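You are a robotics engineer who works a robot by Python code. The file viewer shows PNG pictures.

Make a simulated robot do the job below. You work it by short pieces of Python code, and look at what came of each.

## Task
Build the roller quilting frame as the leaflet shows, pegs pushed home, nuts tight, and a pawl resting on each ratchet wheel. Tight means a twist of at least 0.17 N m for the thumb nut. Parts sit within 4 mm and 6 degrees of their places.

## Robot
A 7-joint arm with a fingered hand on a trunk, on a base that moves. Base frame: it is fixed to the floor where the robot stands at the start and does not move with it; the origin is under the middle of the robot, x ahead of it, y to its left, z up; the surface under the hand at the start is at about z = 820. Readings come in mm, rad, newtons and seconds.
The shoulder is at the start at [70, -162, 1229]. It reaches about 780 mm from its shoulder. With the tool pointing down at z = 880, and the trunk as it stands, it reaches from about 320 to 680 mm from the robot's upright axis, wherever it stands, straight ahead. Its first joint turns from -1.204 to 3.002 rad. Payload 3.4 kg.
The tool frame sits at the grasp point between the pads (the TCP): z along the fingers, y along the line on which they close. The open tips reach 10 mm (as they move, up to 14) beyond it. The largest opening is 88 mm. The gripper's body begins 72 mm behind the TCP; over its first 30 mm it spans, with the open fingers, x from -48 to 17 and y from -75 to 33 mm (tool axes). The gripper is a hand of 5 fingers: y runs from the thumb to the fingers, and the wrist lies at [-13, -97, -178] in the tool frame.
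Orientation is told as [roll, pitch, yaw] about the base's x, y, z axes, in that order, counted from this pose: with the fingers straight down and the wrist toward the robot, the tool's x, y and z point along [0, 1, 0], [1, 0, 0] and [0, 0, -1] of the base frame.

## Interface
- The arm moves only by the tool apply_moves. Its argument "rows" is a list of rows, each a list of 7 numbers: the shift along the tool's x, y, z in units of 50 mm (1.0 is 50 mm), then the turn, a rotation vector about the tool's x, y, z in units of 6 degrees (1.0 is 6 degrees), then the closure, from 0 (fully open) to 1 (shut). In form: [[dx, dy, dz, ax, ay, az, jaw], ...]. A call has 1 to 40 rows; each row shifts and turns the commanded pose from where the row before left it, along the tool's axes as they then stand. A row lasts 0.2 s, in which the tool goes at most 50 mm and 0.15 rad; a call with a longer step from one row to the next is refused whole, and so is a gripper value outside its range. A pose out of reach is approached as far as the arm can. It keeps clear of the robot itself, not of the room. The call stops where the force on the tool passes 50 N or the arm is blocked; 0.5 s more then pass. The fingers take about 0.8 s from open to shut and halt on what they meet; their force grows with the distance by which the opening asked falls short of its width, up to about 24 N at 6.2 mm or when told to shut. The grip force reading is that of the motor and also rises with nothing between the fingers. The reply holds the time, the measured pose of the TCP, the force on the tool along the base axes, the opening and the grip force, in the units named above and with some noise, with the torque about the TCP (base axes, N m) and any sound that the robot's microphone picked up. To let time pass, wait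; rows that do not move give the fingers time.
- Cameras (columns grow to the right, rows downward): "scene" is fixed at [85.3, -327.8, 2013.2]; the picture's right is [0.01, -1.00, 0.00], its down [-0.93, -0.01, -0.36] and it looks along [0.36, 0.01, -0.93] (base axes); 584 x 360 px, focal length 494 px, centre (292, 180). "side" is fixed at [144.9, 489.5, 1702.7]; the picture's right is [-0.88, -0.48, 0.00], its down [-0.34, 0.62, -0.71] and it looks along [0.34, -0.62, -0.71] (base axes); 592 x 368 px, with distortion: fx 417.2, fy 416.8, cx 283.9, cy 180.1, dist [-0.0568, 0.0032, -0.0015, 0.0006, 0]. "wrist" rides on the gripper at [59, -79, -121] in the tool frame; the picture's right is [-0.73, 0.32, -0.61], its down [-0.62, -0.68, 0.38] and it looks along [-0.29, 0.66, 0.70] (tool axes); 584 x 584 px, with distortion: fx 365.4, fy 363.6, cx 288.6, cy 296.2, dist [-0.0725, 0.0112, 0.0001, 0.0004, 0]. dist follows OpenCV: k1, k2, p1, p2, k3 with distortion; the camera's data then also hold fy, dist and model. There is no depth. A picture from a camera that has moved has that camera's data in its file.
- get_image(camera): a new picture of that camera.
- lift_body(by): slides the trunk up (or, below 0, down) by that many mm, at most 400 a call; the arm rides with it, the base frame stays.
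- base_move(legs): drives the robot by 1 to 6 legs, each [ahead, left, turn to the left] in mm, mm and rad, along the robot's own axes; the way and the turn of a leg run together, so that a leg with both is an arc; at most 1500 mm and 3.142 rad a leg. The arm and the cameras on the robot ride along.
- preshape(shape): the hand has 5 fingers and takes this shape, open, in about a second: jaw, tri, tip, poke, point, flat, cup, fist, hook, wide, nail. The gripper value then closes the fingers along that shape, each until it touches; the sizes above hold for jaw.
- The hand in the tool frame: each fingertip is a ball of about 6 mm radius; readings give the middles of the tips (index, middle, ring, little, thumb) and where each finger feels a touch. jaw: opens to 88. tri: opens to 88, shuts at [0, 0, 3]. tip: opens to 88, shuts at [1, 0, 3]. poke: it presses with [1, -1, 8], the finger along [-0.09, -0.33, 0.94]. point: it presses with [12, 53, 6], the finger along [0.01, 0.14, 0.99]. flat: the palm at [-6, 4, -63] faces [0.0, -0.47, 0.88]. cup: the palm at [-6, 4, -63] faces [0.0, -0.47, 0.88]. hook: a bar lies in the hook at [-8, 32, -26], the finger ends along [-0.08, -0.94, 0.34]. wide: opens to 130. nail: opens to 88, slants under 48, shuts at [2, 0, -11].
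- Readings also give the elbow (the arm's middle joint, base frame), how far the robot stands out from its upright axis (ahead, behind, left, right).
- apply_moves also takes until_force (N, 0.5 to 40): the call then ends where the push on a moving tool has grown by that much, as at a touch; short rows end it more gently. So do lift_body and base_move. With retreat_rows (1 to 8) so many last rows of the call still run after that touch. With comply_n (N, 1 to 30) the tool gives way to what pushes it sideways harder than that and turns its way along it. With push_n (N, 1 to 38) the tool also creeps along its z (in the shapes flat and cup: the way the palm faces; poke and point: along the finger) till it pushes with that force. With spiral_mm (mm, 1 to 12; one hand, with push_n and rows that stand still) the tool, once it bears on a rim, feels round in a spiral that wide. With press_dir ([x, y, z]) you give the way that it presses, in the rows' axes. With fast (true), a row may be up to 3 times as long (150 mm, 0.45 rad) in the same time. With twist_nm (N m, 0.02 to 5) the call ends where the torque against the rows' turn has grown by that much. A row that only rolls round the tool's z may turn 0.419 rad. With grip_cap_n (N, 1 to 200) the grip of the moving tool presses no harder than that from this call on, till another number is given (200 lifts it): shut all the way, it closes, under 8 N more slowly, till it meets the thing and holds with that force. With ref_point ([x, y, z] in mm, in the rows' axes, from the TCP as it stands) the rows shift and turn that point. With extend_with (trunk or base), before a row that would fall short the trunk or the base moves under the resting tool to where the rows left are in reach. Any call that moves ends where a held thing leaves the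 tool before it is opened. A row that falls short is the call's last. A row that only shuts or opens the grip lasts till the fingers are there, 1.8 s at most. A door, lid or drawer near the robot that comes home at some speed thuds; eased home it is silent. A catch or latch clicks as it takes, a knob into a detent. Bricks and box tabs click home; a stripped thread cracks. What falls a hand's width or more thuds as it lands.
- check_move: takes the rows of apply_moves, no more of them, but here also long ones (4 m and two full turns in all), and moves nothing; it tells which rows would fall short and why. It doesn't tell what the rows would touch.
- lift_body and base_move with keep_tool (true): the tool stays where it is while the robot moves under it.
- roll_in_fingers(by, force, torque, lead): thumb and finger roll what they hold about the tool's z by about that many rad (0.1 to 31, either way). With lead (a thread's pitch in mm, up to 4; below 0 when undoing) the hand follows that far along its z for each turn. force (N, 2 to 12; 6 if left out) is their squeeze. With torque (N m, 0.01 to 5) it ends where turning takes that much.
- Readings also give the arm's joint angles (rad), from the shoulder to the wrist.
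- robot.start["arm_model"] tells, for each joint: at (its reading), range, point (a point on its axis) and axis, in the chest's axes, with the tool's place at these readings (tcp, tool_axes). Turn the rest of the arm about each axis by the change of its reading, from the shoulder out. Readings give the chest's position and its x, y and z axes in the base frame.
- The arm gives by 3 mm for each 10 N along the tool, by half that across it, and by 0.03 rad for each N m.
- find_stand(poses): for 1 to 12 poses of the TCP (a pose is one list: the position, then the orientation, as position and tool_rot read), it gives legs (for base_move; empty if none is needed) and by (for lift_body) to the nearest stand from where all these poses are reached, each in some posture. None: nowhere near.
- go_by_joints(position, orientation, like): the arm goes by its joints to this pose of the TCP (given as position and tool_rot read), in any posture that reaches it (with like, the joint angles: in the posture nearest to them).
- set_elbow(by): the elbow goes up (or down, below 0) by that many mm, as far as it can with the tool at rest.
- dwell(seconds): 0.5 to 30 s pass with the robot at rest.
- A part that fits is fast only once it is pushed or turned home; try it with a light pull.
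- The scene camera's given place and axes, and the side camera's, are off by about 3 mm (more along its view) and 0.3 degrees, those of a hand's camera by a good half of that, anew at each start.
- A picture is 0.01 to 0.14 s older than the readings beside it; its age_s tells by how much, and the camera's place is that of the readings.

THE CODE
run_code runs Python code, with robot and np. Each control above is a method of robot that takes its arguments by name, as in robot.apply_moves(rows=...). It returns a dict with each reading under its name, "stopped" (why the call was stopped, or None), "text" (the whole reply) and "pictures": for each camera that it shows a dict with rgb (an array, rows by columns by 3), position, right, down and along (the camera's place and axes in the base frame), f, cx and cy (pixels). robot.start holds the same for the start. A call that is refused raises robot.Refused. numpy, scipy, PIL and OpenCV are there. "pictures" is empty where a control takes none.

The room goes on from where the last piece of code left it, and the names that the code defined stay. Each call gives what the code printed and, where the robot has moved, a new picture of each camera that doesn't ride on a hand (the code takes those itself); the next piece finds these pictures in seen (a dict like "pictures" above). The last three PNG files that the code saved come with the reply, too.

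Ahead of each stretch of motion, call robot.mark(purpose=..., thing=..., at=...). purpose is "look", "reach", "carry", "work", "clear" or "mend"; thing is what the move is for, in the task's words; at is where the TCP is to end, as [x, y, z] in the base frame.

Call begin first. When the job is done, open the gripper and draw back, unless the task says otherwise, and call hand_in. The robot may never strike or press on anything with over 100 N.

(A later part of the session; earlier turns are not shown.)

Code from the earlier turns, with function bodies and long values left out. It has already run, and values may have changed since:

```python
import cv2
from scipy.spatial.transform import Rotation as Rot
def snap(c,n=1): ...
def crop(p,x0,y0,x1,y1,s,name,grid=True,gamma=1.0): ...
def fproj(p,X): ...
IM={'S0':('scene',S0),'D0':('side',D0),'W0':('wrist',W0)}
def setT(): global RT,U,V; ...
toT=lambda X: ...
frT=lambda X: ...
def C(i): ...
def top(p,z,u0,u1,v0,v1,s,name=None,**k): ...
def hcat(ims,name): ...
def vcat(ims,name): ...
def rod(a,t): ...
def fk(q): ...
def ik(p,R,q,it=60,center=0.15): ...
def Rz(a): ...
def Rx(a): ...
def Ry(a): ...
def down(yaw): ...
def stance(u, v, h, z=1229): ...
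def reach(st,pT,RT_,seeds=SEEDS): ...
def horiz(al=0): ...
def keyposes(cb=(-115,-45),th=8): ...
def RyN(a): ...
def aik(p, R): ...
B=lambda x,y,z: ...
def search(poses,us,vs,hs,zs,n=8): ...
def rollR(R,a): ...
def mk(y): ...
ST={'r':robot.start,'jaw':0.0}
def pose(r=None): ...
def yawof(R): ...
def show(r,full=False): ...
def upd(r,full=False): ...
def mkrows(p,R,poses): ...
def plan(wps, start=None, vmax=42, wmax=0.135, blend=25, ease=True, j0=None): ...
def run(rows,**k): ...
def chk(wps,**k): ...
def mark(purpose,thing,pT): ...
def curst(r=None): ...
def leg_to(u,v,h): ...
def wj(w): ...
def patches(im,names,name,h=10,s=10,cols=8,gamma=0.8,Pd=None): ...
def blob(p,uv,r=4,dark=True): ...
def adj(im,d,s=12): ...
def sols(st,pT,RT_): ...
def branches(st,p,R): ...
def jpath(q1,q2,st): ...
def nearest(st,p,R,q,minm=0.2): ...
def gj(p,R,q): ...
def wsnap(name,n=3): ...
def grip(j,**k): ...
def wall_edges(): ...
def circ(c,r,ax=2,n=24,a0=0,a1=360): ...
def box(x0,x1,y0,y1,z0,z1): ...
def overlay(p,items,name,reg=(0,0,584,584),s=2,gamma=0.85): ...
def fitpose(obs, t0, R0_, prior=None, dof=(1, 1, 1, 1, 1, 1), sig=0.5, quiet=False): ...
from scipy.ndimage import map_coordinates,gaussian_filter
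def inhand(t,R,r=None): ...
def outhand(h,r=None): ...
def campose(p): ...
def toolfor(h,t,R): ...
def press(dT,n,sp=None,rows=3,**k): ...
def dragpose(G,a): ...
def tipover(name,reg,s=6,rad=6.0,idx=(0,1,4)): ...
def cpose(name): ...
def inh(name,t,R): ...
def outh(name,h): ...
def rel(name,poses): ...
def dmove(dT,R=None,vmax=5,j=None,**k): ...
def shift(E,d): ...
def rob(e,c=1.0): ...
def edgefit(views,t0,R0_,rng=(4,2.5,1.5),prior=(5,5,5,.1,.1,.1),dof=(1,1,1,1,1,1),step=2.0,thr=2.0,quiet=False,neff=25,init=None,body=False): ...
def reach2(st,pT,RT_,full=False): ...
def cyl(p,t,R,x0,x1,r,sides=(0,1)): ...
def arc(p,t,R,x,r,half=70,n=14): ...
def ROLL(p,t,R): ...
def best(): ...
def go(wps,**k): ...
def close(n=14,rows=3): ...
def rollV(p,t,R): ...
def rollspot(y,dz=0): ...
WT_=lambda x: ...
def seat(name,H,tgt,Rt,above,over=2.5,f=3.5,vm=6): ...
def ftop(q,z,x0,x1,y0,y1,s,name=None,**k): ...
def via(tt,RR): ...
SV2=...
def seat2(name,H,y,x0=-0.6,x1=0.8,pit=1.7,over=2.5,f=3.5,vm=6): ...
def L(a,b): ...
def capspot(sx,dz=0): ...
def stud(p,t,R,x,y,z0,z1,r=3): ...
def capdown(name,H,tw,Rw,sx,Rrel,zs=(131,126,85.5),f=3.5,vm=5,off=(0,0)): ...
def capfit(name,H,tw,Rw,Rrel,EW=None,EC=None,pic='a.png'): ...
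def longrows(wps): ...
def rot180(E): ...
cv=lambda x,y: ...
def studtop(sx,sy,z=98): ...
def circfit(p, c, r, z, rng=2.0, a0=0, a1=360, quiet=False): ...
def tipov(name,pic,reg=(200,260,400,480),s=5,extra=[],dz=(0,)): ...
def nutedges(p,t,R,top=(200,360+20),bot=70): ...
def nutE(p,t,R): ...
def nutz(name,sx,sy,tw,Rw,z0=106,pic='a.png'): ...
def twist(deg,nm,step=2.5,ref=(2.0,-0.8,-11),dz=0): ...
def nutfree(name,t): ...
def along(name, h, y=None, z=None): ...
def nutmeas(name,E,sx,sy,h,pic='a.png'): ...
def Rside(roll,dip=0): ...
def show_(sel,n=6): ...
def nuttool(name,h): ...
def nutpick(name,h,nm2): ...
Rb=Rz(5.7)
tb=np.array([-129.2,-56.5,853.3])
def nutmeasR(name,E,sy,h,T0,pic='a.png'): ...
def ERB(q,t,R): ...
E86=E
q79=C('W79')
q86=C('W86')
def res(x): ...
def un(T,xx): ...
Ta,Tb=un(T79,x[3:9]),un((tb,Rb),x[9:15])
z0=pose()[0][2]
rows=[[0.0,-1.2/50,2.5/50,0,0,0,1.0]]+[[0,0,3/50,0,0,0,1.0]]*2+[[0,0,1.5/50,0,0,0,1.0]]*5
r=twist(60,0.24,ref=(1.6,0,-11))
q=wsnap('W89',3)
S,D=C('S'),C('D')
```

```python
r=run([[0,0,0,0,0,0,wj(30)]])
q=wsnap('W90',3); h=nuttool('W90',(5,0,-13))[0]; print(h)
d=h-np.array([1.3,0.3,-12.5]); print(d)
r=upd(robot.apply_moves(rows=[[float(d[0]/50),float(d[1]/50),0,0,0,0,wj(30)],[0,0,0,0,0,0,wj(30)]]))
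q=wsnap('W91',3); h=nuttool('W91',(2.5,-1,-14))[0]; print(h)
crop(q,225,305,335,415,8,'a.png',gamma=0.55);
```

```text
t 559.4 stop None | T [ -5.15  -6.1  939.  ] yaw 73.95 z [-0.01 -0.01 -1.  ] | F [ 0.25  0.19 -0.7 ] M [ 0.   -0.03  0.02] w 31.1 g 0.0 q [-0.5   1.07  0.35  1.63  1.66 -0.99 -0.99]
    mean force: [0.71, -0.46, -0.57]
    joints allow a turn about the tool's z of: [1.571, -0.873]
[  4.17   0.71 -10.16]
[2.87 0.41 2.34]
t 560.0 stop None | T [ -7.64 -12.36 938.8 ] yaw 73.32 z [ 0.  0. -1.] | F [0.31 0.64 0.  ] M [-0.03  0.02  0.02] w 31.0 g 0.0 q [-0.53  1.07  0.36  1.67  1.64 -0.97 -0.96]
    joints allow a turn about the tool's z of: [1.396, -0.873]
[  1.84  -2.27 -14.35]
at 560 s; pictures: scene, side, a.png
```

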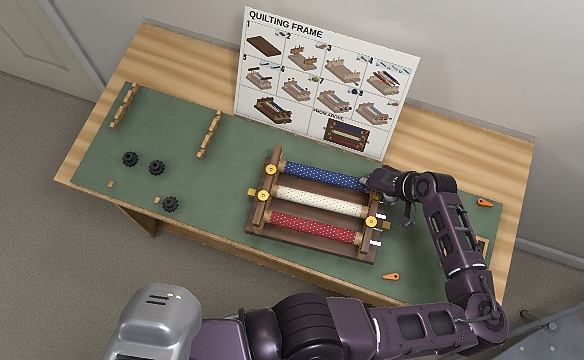

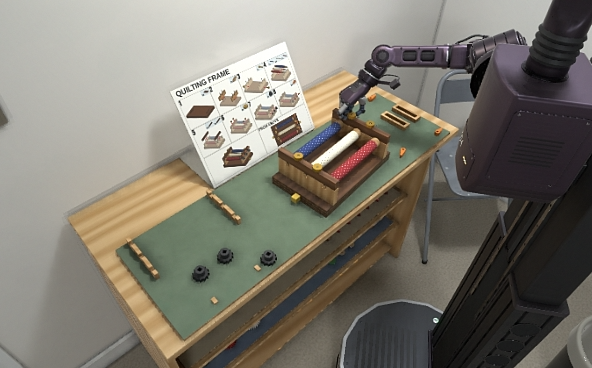

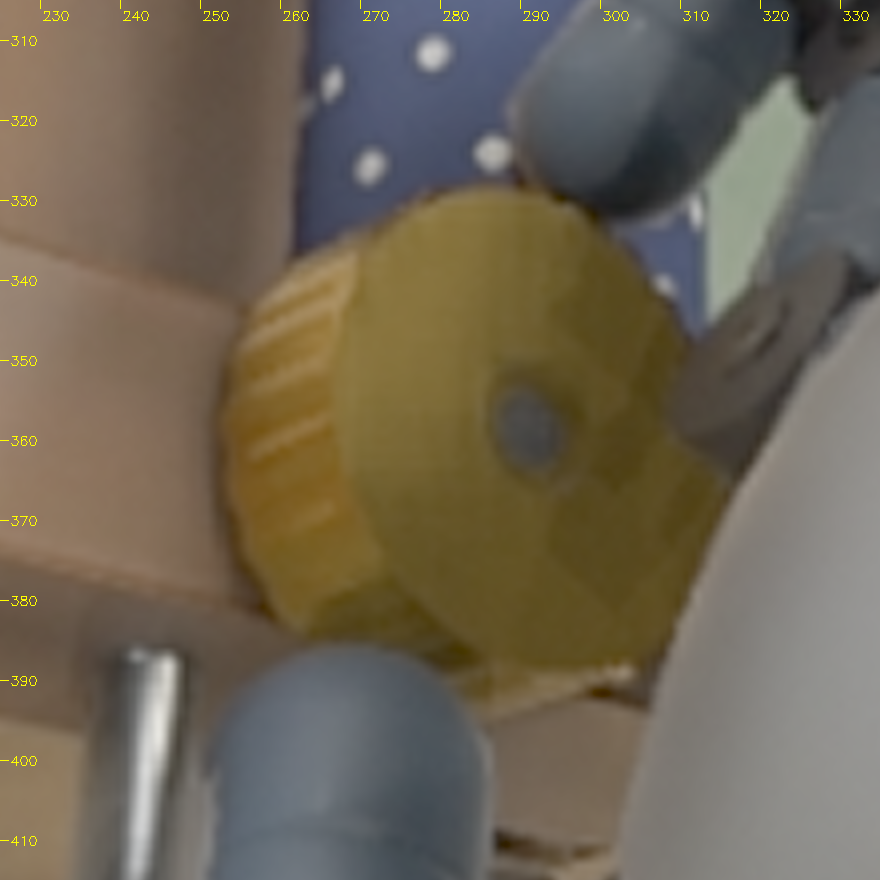

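```python
r=upd(robot.apply_moves(rows=[[-0.3/50,-1.0/50,0,0,0,0,1.0],[0,0,0,0,0,0,1.0],[0,0,0,0,0,0,1.0]],grip_cap_n=20)); ST['jaw']=1
r=twist(40,0.24,step=2.0,ref=(1.4,-0.3,-11))
q=wsnap('W92',3); crop(q,225,305,335,415,8,'a.png',gamma=0.55);
```

```text
t 561.0 stop None | T [ -7.84 -11.79 938.4 ] yaw 73.32 z [ 0. -0. -1.] | F [-0.13  0.69  0.4 ] M [-0.01  0.02 -0.02] w 18.6 g 19.9 q [-0.53  1.07  0.36  1.66  1.64 -0.97 -0.96]
    mean force: [0.52, 0.22, -0.24]
    touch: [[2.5, 10.1, -11.0], -, -, -, [1.4, -12.2, -12.1]]
    joints allow a turn about the tool's z of: [1.571, -0.873]
t 565.5 stop stopped in row 14: the torque grew by the amount asked; the commanded pose is now the measured one | T [ -7.4  -11.53 938.8 ] yaw 48.17 z [-0.01 -0.   -1.  ] | F [2.36 0.82 0.7 ] M [0.   0.05 0.27] w 16.0 g 20.0 q [-0.64  0.98  0.45  1.85  1.24 -0.83 -0.32]
    touch: [[3.6, 11.6, -10.4], -, -, -, [3.0, -12.0, -11.8]]
    joints allow a turn about the tool's z of: [1.047, -1.396]
    stopped in row 14: the torque grew by the amount asked; the commanded pose is now the measured one
turned 25.152847206243138 torque [0.05, -0.02, 0.27] [4.6, 13.4, -10.2] [1.6, -16.3, -11.6]
at 565 s; pictures: scene, side, a.png
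```

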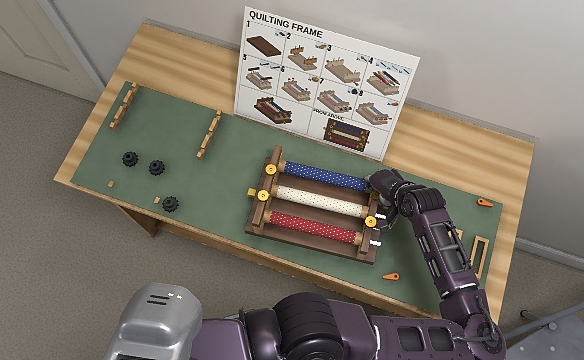

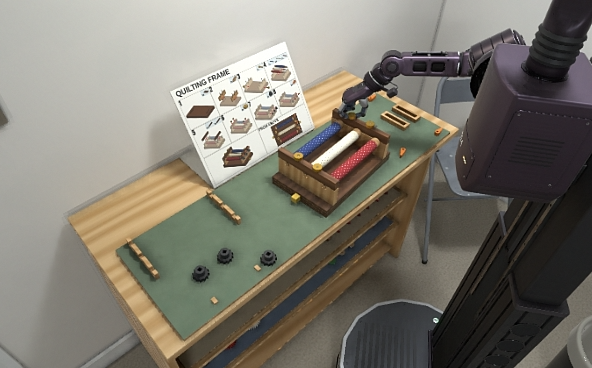

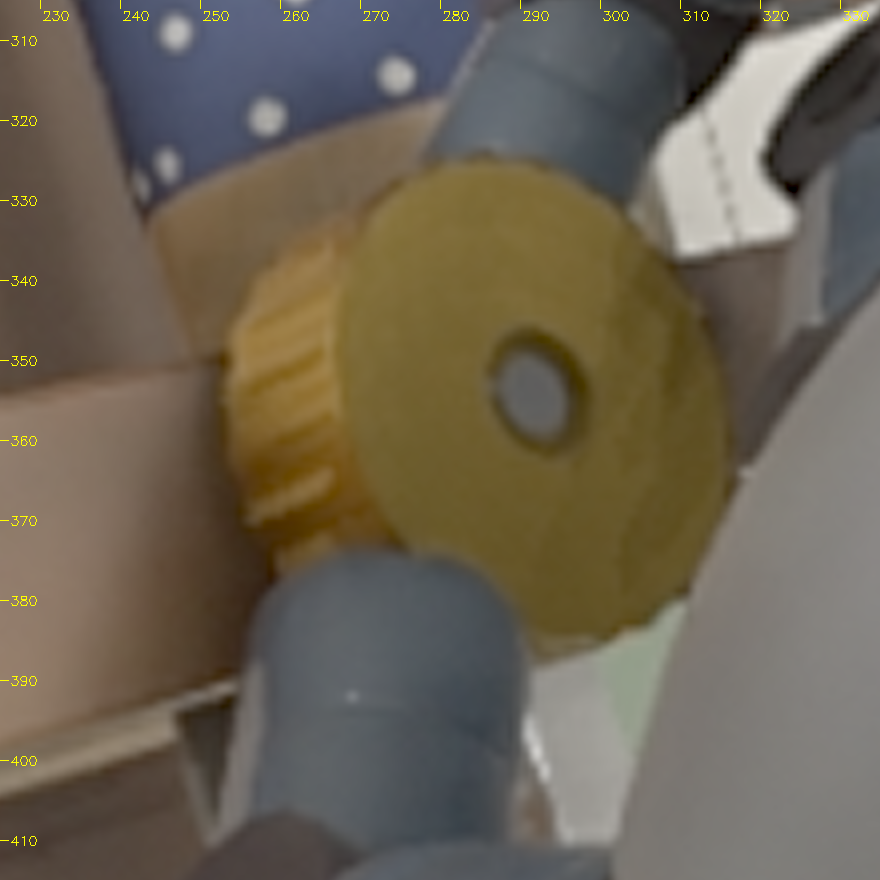

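```python
def sqedges(p,t,R,a=4.0,x0=-21,x1=0):
    # visible edges of a square bar whose end face centre is t, axis x
    c=R.T@(toT(p['position'])-t); P=[(a,a),(-a,a),(-a,-a),(a,-a)]; N=[(0,1),(-1,0),(0,-1),(1,0)]; E=[]
    vis=[c[1]*n[0]+c[2]*n[1]>a for n in N]; endv=c[0]>0
    for i in range(4):
        if vis[i] or vis[i-1]: E.append(((x0,*P[i]),(x1,*P[i])))
        if vis[i] or endv: E.append(((x1,*P[i]),(x1,*P[(i+1)%4])))
    return np.array(E,float)
def sqfit(q,T,y,rolls=range(-45,45,6),x0=-21,xe=160):
    best_=None; img=np.sqrt(gaussian_filter(q['rgbf'],(0.6,0.6,0))+4)*16; gy,gx=np.gradient(img,axis=(0,1)); G_=np.sqrt((gx**2+gy**2).sum(2))
    for a in rolls:
        t0=T[0]+T[1]@[xe,y,51]; R0_=T[1]@Rx(a)
        try: t,R=edgefit([(q,sqedges(q,t0,R0_,x0=x0))],t0,R0_,rng=(4,2.5,1.5),step=0.6,body=True,dof=(1,1,1,1,0,0),prior=(3,1,1,.15,.1,.1),quiet=True)
        except Exception as e: continue
        E=sqedges(q,t,R,x0=x0); X=np.concatenate([e[0]+np.linspace(0,1,max(3,int(np.linalg.norm(e[1]-e[0]))))[:,None]*(e[1]-e[0]) for e in E])
        u,v=fproj(q,frT(X@R.T+t)); sc=np.sqrt(map_coordinates(G_,[v,u],order=1)).mean()
        if best_ is None or sc>best_[0]: best_=(sc,t,R)
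    sc,t,R=best_; print(y,'end',T[1].T@(t-T[0]),'roll %.1f'%Rot.from_matrix(T[1].T@R).as_euler('xyz',degrees=True)[0],'score %.2f'%sc); return t,R
ims=[]
for q_,T,ys in[(q79,Ta,((-66,-21),(0,-10),(66,-18))),(q86,Tb,((0,-21),(66,-14)))]:
    for y,x0 in ys:
        t,R=sqfit(q_,T,y,x0=x0); u,v=fproj(q_,frT(t))
        ims.append(overlay(q_,[(sqedges(q_,t,R,x0=x0),t,R)],None,s=7,reg=(int(u)-22,int(v)-55,int(u)+32,int(v)+12),gamma=0.7))
hcat(ims,'a.png')
crop(C('W92'),0,200,400,584,3,'b.png',gamma=0.8);
```

```text
-66 end [159.51 -65.65  50.45] roll 14.8 score 4.33
0 end [158.4    1.23  51.2 ] roll 14.3 score 5.57
66 end [159.62  67.15  51.45] roll 5.7 score 5.17
0 end [159.42   2.24  51.15] roll 36.1 score 5.12
66 end [159.25  67.15  50.91] roll 1.4 score 4.96
at 565 s; pictures: a.png, b.png
```

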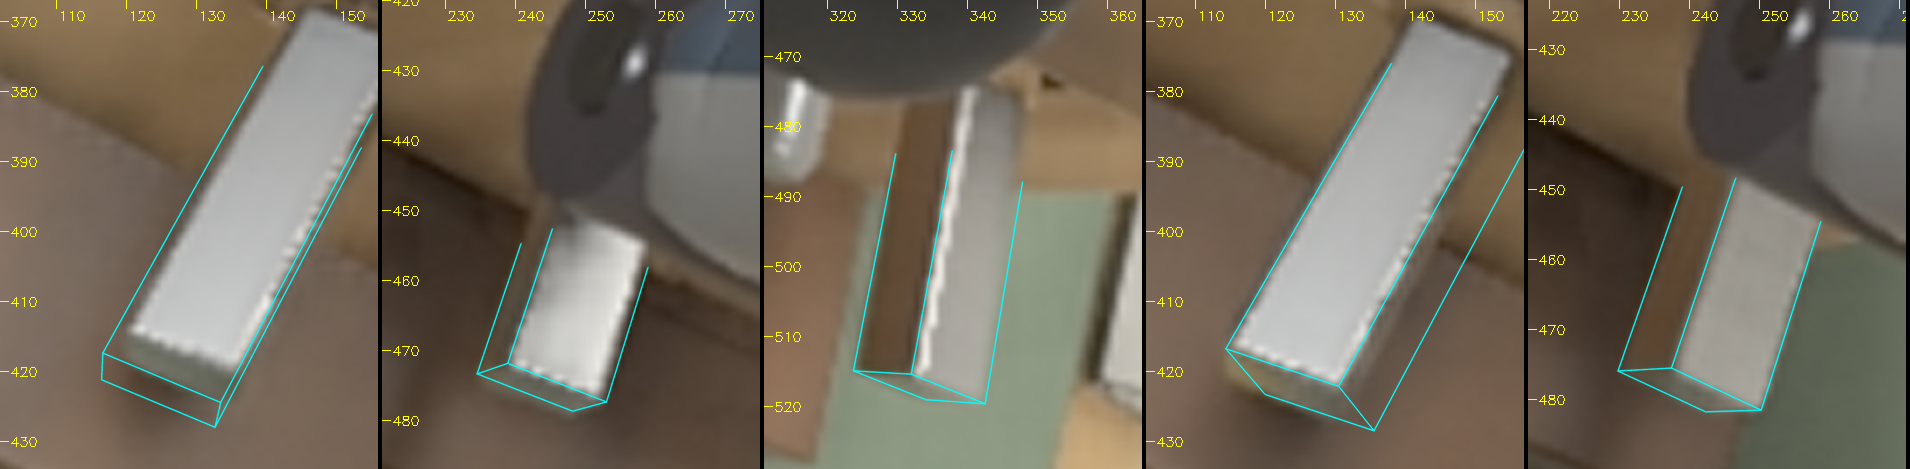

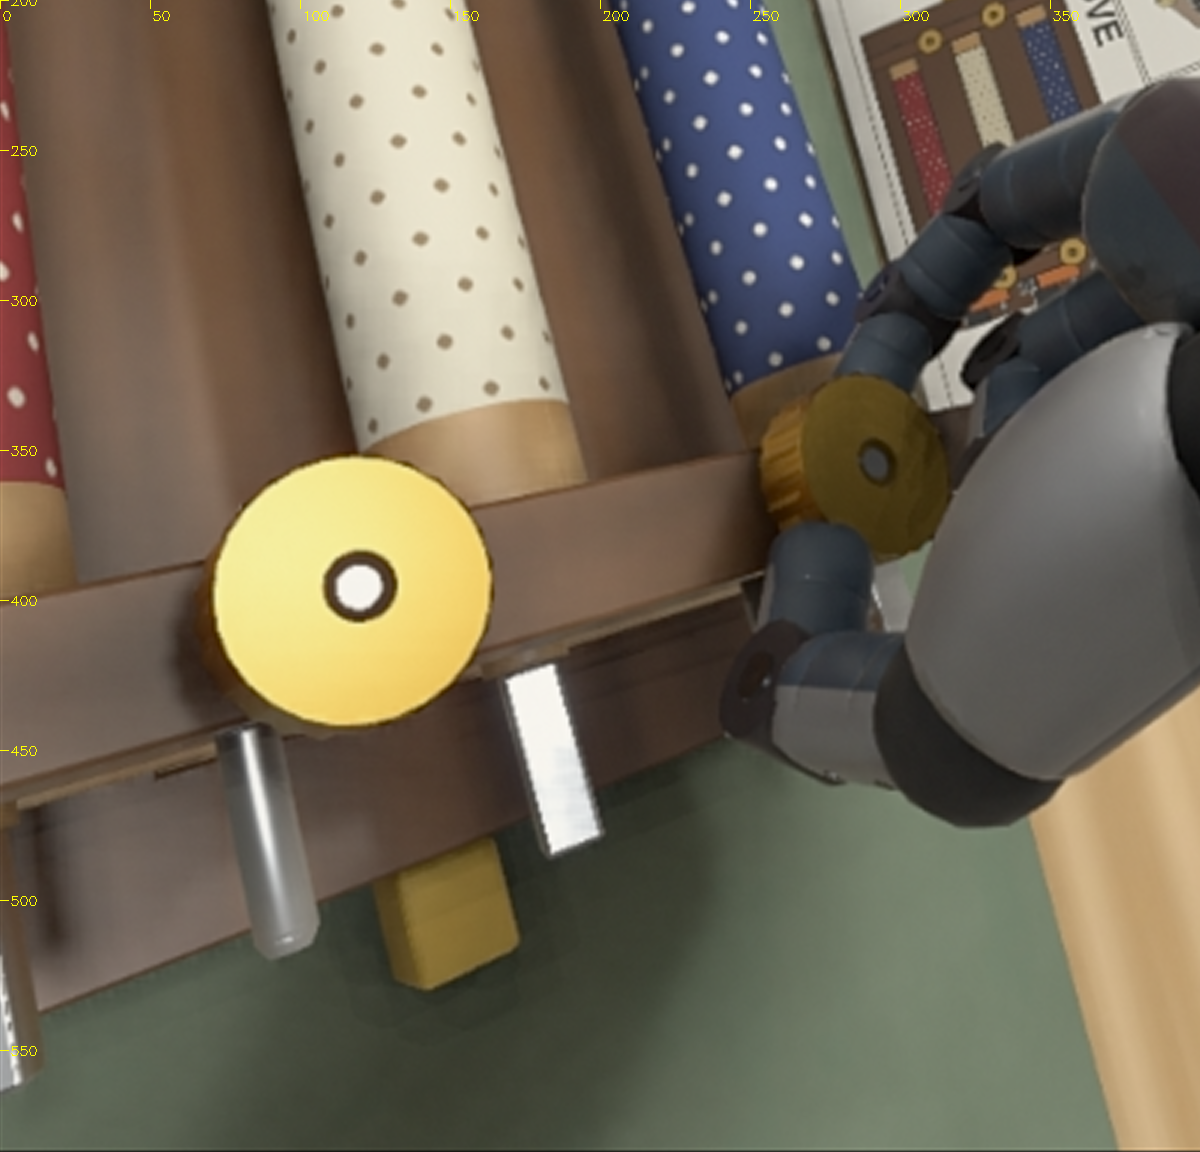

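```python
c0,Rc0=curst(); print(c0)
tb_,Rb_=edgefit([(S,SV2)],tb,Rb,rng=(2,1.2),dof=(1,1,0,0,0,1))
WH={1:np.array([-632,-91.5,852.]),2:np.array([-557,-90.3,852.]),3:np.array([-481.3,-168.4,852.])}
for u in(-150,-185,-220):
  for z in(1080,1130,1180,1230):
    st=stance(u,-530,35,z)
    s1=' '.join('%5.2f'%reach2(st,WH[1],down(y)) for y in(55,70,85)); s2=' '.join('%5.2f'%reach2(st,WH[2],down(y)) for y in(10,80,95)); s3=' '.join('%5.2f'%reach2(st,WH[3],down(y)) for y in(-10,75))
    s4=' | '.join(' '.join('%5.2f'%min(reach2(st,tb+Rb@[x,y,51],Rside(a)) for x in(155,215)) for a in(10,25,40)) for y in(-66,0,66))
    print(u,z,'w1',s1,'w2',s2,'w3',s3,'pl',s4)
```

```text
[-150.4  -531.01 1308.4 ]
t [-129.2   -56.94  853.3 ] rpy [0.   0.   5.58] n 423 / 479 med 0.18 sd [0.34 0.33 0.   0.   0.   0.18]
-150 1080 w1  0.29  0.31  0.28 w2  0.03  0.63  0.62 w3 -0.31  0.51 pl -5.00 -5.00 -5.00 | -5.00 -5.00 -5.00 | -0.25 -0.02  0.08
-150 1130 w1  0.25  0.28  0.23 w2  0.05  0.62  0.60 w3 -0.32  0.56 pl  0.07  0.02  0.06 |  0.01  0.12  0.16 |  0.05  0.21  0.25
-150 1180 w1  0.18  0.19 -9.00 w2  0.09  0.59  0.56 w3 -0.31  0.56 pl  0.18  0.21  0.18 |  0.14  0.25  0.25 |  0.14  0.21  0.23
-150 1230 w1 -9.00 -9.00 -9.00 w2  0.20  0.53  0.49 w3 -0.27  0.64 pl  0.12  0.20  0.22 |  0.10  0.19  0.23 | -0.02  0.11  0.17
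-185 1080 w1  0.44  0.48  0.48 w2 -0.01  0.68  0.71 w3 -0.33  0.49 pl -5.00 -5.00 -5.00 | -5.00 -5.00 -5.00 | -0.24 -0.03  0.07
-185 1130 w1  0.43  0.46  0.45 w2 -0.00  0.72  0.72 w3 -0.35  0.47 pl  0.07  0.02  0.06 |  0.00  0.16  0.12 |  0.05  0.13  0.13
-185 1180 w1  0.39  0.42  0.40 w2  0.02  0.71  0.70 w3 -0.35  0.54 pl  0.07  0.12  0.12 |  0.06  0.14  0.17 | -0.03  0.07  0.09
-185 1230 w1  0.32  0.34  0.30 w2  0.12  0.67  0.65 w3 -0.32  0.62 pl -0.01  0.09  0.16 | -0.06  0.07  0.12 | -9.00 -9.00 -0.05
-220 1080 w1  0.46  0.60  0.62 w2 -0.10  0.67  0.72 w3 -0.43  0.38 pl -5.00 -5.00 -5.00 | -5.00 -5.00 -5.00 | -0.26 -0.03  0.01
-220 1130 w1  0.53  0.59  0.60 w2 -0.04  0.71  0.72 w3 -0.38  0.43 pl -0.01  0.03  0.01 | -0.00  0.04  0.05 | -0.10 -0.02 -0.02
-220 1180 w1  0.52  0.57  0.56 w2 -0.03  0.75  0.79 w3 -0.38  0.51 pl -0.07  0.03  0.04 | -0.10 -0.01  0.03 | -9.00 -9.00 -0.16
-220 1230 w1  0.49  0.52  0.51 w2  0.06  0.78  0.78 w3 -0.36  0.60 pl -0.19 -0.05  0.03 | -9.00 -0.16 -0.06 | -9.00 -9.00 -9.00
at 565 s; pictures: none, as the robot has not moved
```

```python
tb=np.array([-129.2,-56.9,853.3]); Rb=Rz(5.6)
p0,R0c=pose()
mark('clear','thumb nut',p0+[-20,-10,60])
r=run([[0,0,0,0,0,0,wj(29)]])
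r=go([(p0+[0,0,26],None,wj(36)),(p0+[-25,-12,66],down(52),None)],vmax=30,blend=8)
mark('reach','ratchet wheel',WH[3]+[0,0,-2])
r=upd(robot.preshape(shape='tri')); ST['jaw']=0
r=go([(WH[3]+[0,0,165],down(75),wj(38))],vmax=44)
r=upd(robot.lift_body(by=-133)); print(curst()[0])
q=wsnap('W93',4)
crop(q,0,0,584,584,2,'a.png',gamma=0.7)
top(q,852,-515,-445,-205,-135,14,'b.png',st=5,gamma=0.55);
```

```text
t 566.8 stop None | T [ -7.01 -12.67 938.5 ] yaw 47.77 z [-0.  0. -1.] | F [0.63 0.32 0.5 ] M [ 0.   -0.01  0.01] w 28.9 g 0.1 q [-0.64  0.98  0.45  1.85  1.23 -0.83 -0.3 ]
    mean force: [0.17, -0.75, -0.19]
    joints allow a turn about the tool's z of: [1.047, -1.396]
t 568.0 stop None | T [ -31.04  -24.25 1005.4 ] yaw 52.01 z [ 0. -0. -1.] | F [-0.44 -0.57 -0.5 ] M [ 0.03 -0.01  0.01] w 35.0 g 0.0 q [-0.71  1.04  0.62  2.04  1.26 -0.98 -0.2 ]
    joints allow a turn about the tool's z of: [0.873, -1.222]
t 568.9 stop None | T [ -31.01  -24.35 1005.1 ] yaw 52.01 z [ 0. -0. -1.] | F [0.57 0.2  0.8 ] M [ 0.   -0.01  0.02] w 77.9 g 0.1 q [-0.71  1.04  0.62  2.04  1.27 -0.98 -0.2 ]
t 572.4 stop None | T [-482.   -166.83 1017.3 ] yaw 75.10 z [ 0. -0. -1.] | F [-0.07  0.19 -0.2 ] M [ 0.02 -0.07 -0.05] w 37.9 g 0.1 q [ 1.01  0.38 -1.24  1.81  0.72 -1.23  0.62]
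    joints allow a turn about the tool's z of: [2.094, -1.745]
t 574.6 stop None | T [-482.05 -165.79  885.9 ] yaw 75.10 z [ 0. -0. -1.] | F [ 0.19  0.38 -1.1 ] M [0.   0.02 0.  ] w 38.1 g 0.2 q [ 1.01  0.38 -1.24  1.81  0.72 -1.23  0.61]
[-152.87 -530.28 1175.3 ]
at 575 s; pictures: scene, side, a.png, b.png
```

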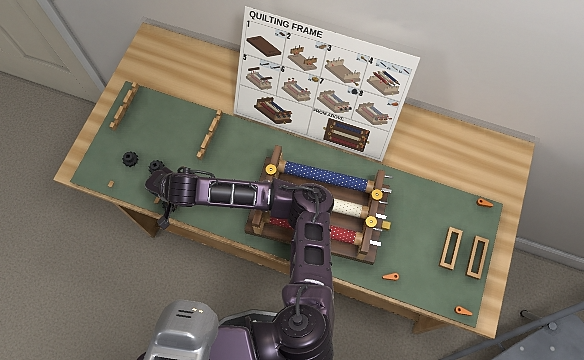

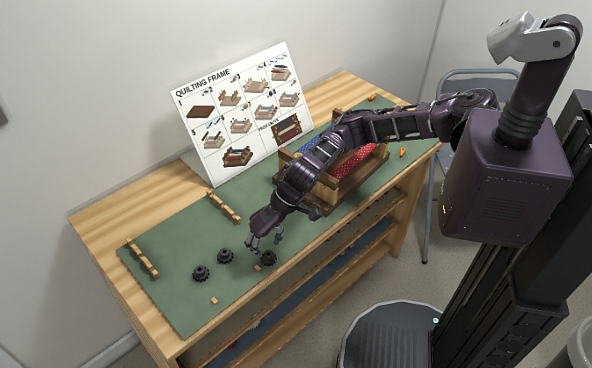

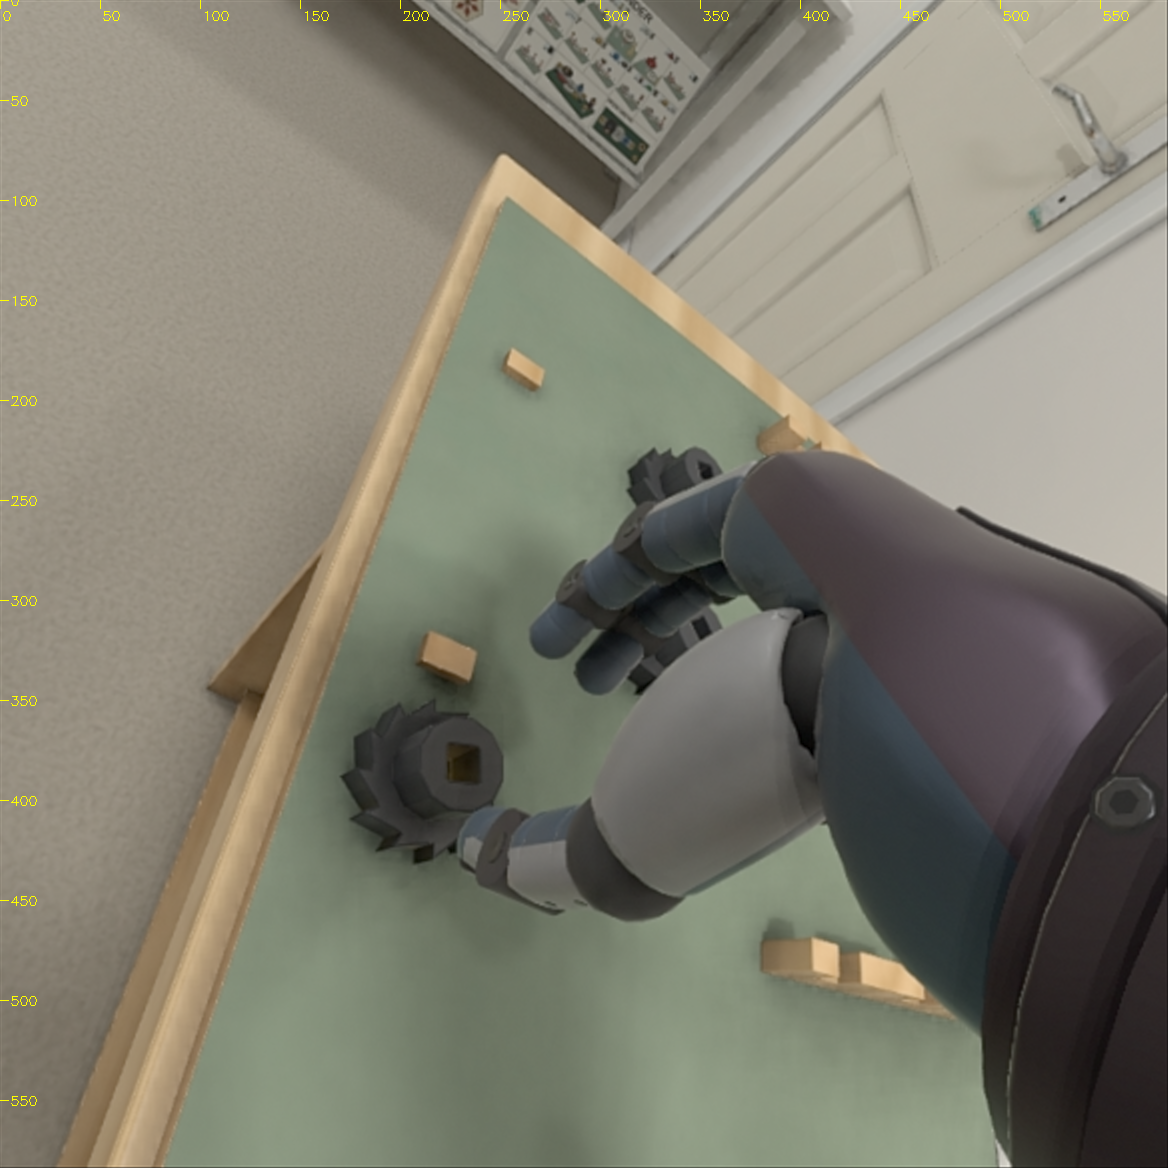

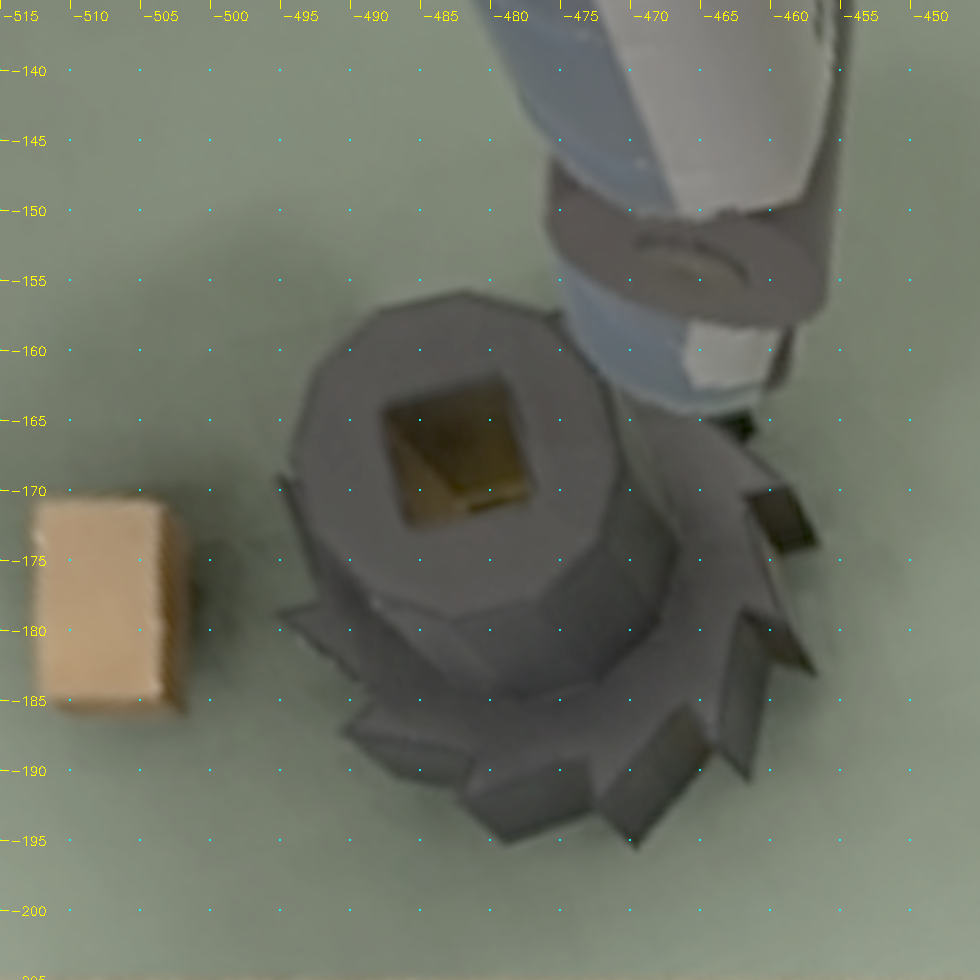

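```python
hcat([top(q,836,-510,-455,-195,-140,17,None,st=5,gamma=0.55),top(q,826,-510,-455,-195,-140,17,None,st=5,gamma=0.55)],'a.png')
q60=C('W60')
hcat([top(q60,852,-650,-612,-112,-72,22,None,st=5,gamma=0.55),top(q60,836,-660,-605,-120,-65,17,None,st=5,gamma=0.55)],'b.png')
```

```text
at 575 s; pictures: a.png, b.png
```

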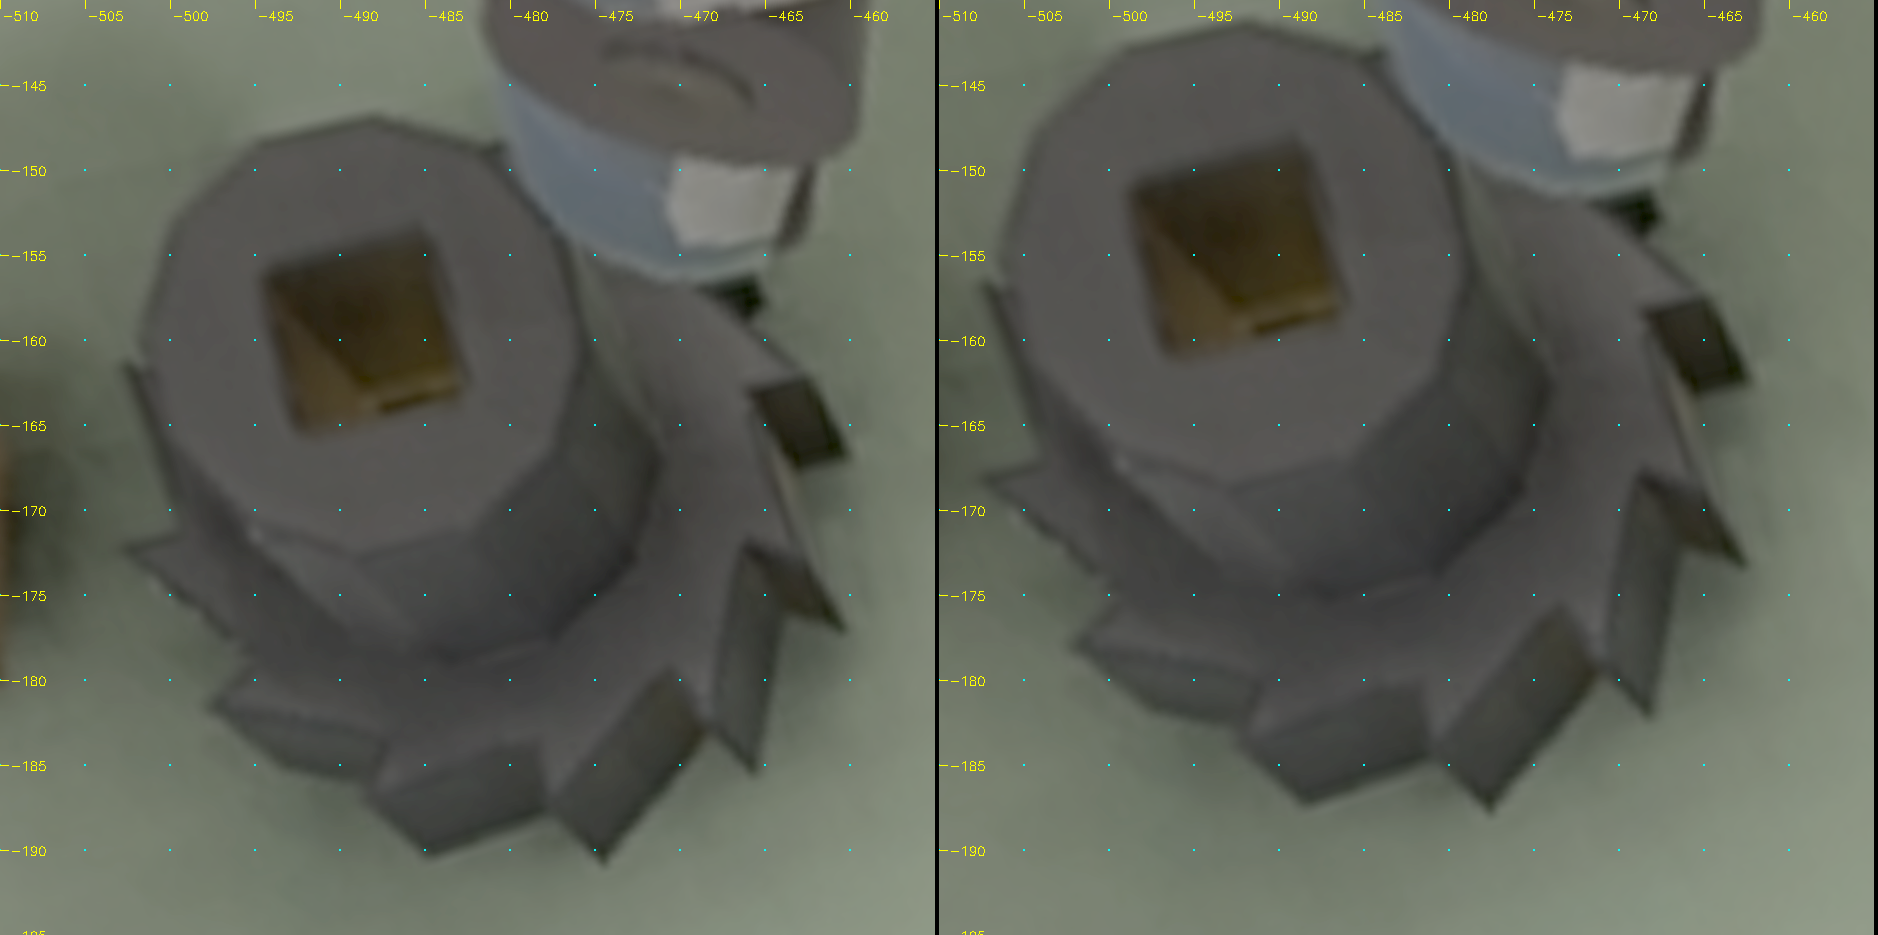

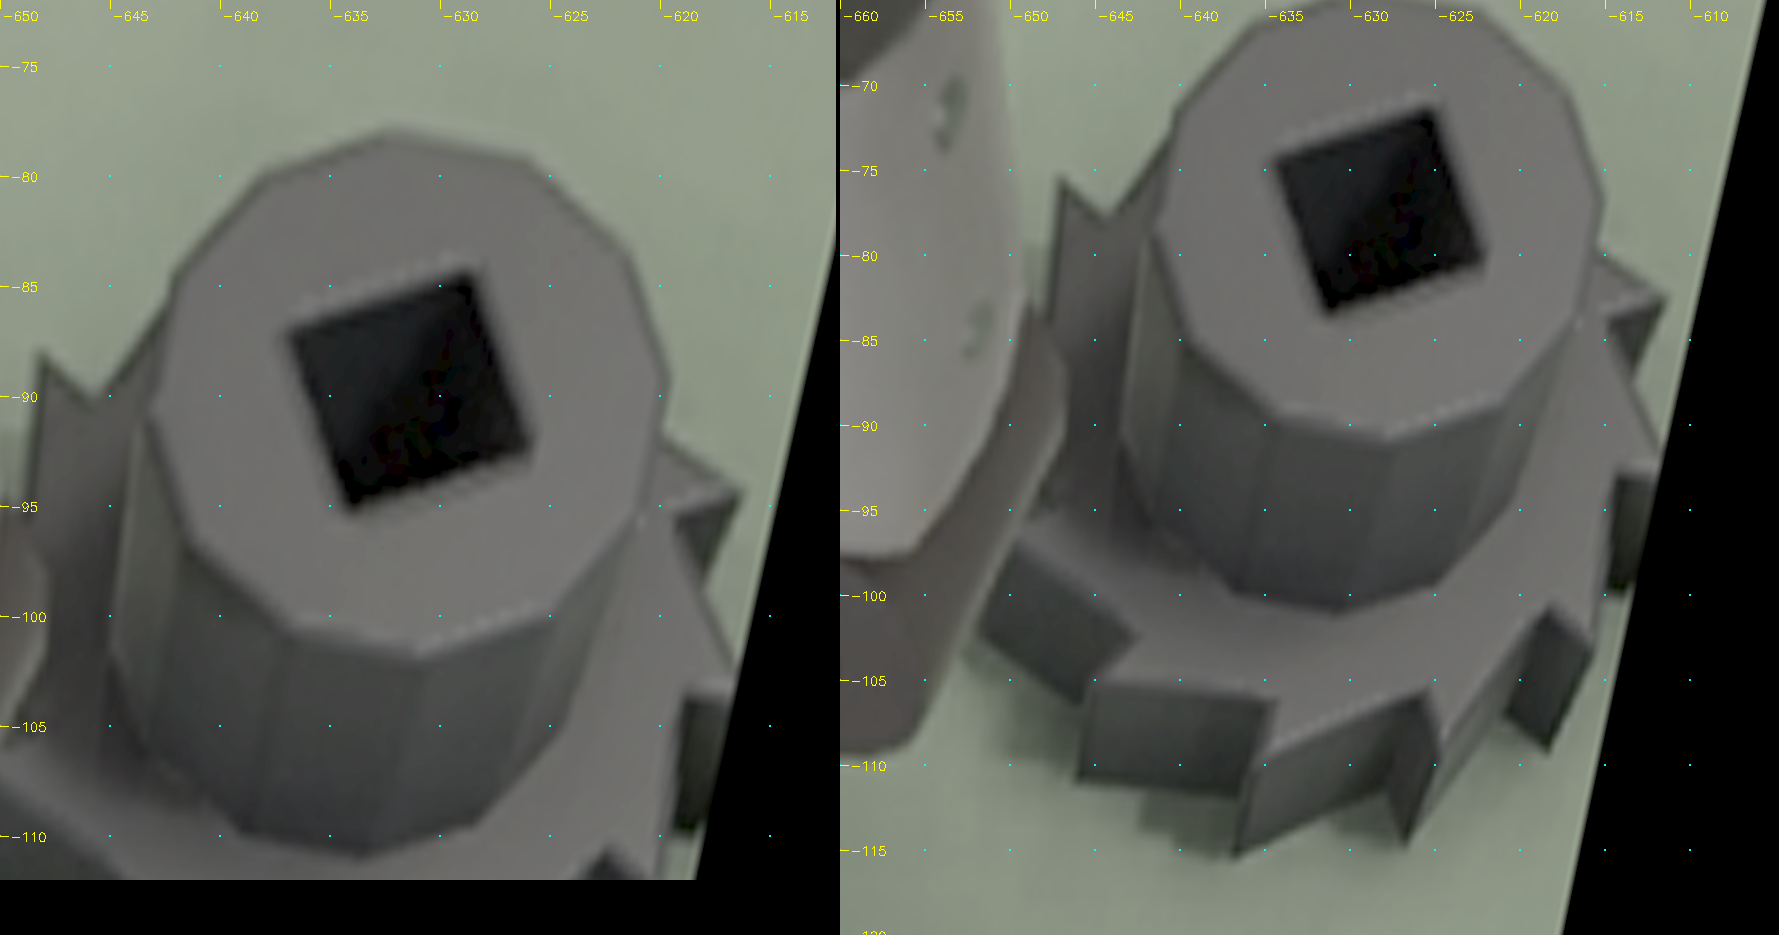

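```python
WP=dict(rh=12.0,a=4.42,hh=16.0,hd=10.0,rt=20.7,rr=17.0)
def whE(p,t,R,P=None,mask=None,full=False):
    P=P or WP; c=R.T@(toT(p['position'])-t); E=[]; K=[]
    pol=lambda r,a,z:np.array([r*np.cos(np.radians(a)),r*np.sin(np.radians(a)),z])
    def facing(A,B): n=np.array([B[1]-A[1],A[0]-B[0]]); return n@(c[:2]-A[:2])>0.12*np.linalg.norm(n)*np.linalg.norm(c[:2]-A[:2])
    def hubhid(X):
        s=np.linspace(0.002,(0-X[2])/(c[2]-X[2]),12); Y=X+s[:,None]*(c-X); return (np.hypot(Y[:,0],Y[:,1])<P['rh']+0.6).any()
    a=P['a']; sq=[(a,a,0),(-a,a,0),(-a,-a,0),(a,-a,0)]
    for i in range(4): E.append((sq[i],sq[(i+1)%4]))
    for k in range(12):
        A,B=pol(P['rh'],15+30*k,0),pol(P['rh'],45+30*k,0); E.append((A,B))
        z1=-P['hh']; z2=z1-P['hd']
        T_,Rr,T2=pol(P['rt'],30*k,z1),pol(P['rr'],30*k+30,z1),pol(P['rt'],30*k+30,z1)
        for X,Y in((T_,Rr),(Rr,T2)):
            if not hubhid(X) and not hubhid(Y): E.append((X,Y))
        if facing(T_,Rr) and not hubhid(T_):
            E.append((T_-[0,0,P['hd']],T_+0.7*(Rr-T_)-[0,0,P['hd']])); 
    E=np.array(E,float)
    if mask is not None:
        u,v=fproj(p,frT(E.mean(1)@R.T+t)); E=E[[not mask(a_,b_) for a_,b_ in zip(u,v)]]
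    return E
def polymask(*polys): 
    ps=[np.array(p_,np.float32) for p_ in polys]
    return lambda u,v:any(cv2.pointPolygonTest(p_,(float(u),float(v)),True)>-3 for p_ in ps)
m93=polymask([(229,420),(240,402),(300,398),(300,460),(240,440)])
t,R=np.array([-482.3,-167.3,852]),Rz(15)
t,R=edgefit([(q,whE(q,t,R,mask=m93))],t,R,rng=(3,2,1.5),step=0.7,thr=1.2,dof=(1,1,1,0,0,1),prior=(3,3,5,.1,.1,.2))
m60=polymask([(230,470),(240,430),(300,430),(290,490),(255,492)])
t1,R1=np.array([-631.4,-89.8,852]),Rz(18.5)
t1,R1=edgefit([(q60,whE(q60,t1,R1,mask=m60))],t1,R1,rng=(3,2,1.5),step=0.7,thr=1.2,dof=(1,1,1,0,0,1),prior=(3,3,5,.1,.1,.2))
hcat([overlay(q,[(whE(q,t,R,mask=m93),t,R)],None,s=9,reg=(165,340,265,440),gamma=0.55),overlay(q60,[(whE(q60,t1,R1,mask=m60),t1,R1)],None,s=9,reg=(215,480,325,584),gamma=0.55)],'a.png')
```

```text
t [-482.85 -167.06  851.51] rpy [ 0.    0.   14.73] n 313 / 333 med 0.43 sd [0.3  0.36 0.81 0.   0.   0.5 ]
t [-631.33  -89.37  851.59] rpy [ 0.    0.   19.51] n 280 / 298 med 0.36 sd [0.13 0.37 0.52 0.   0.   0.39]
at 575 s; pictures: a.png
```

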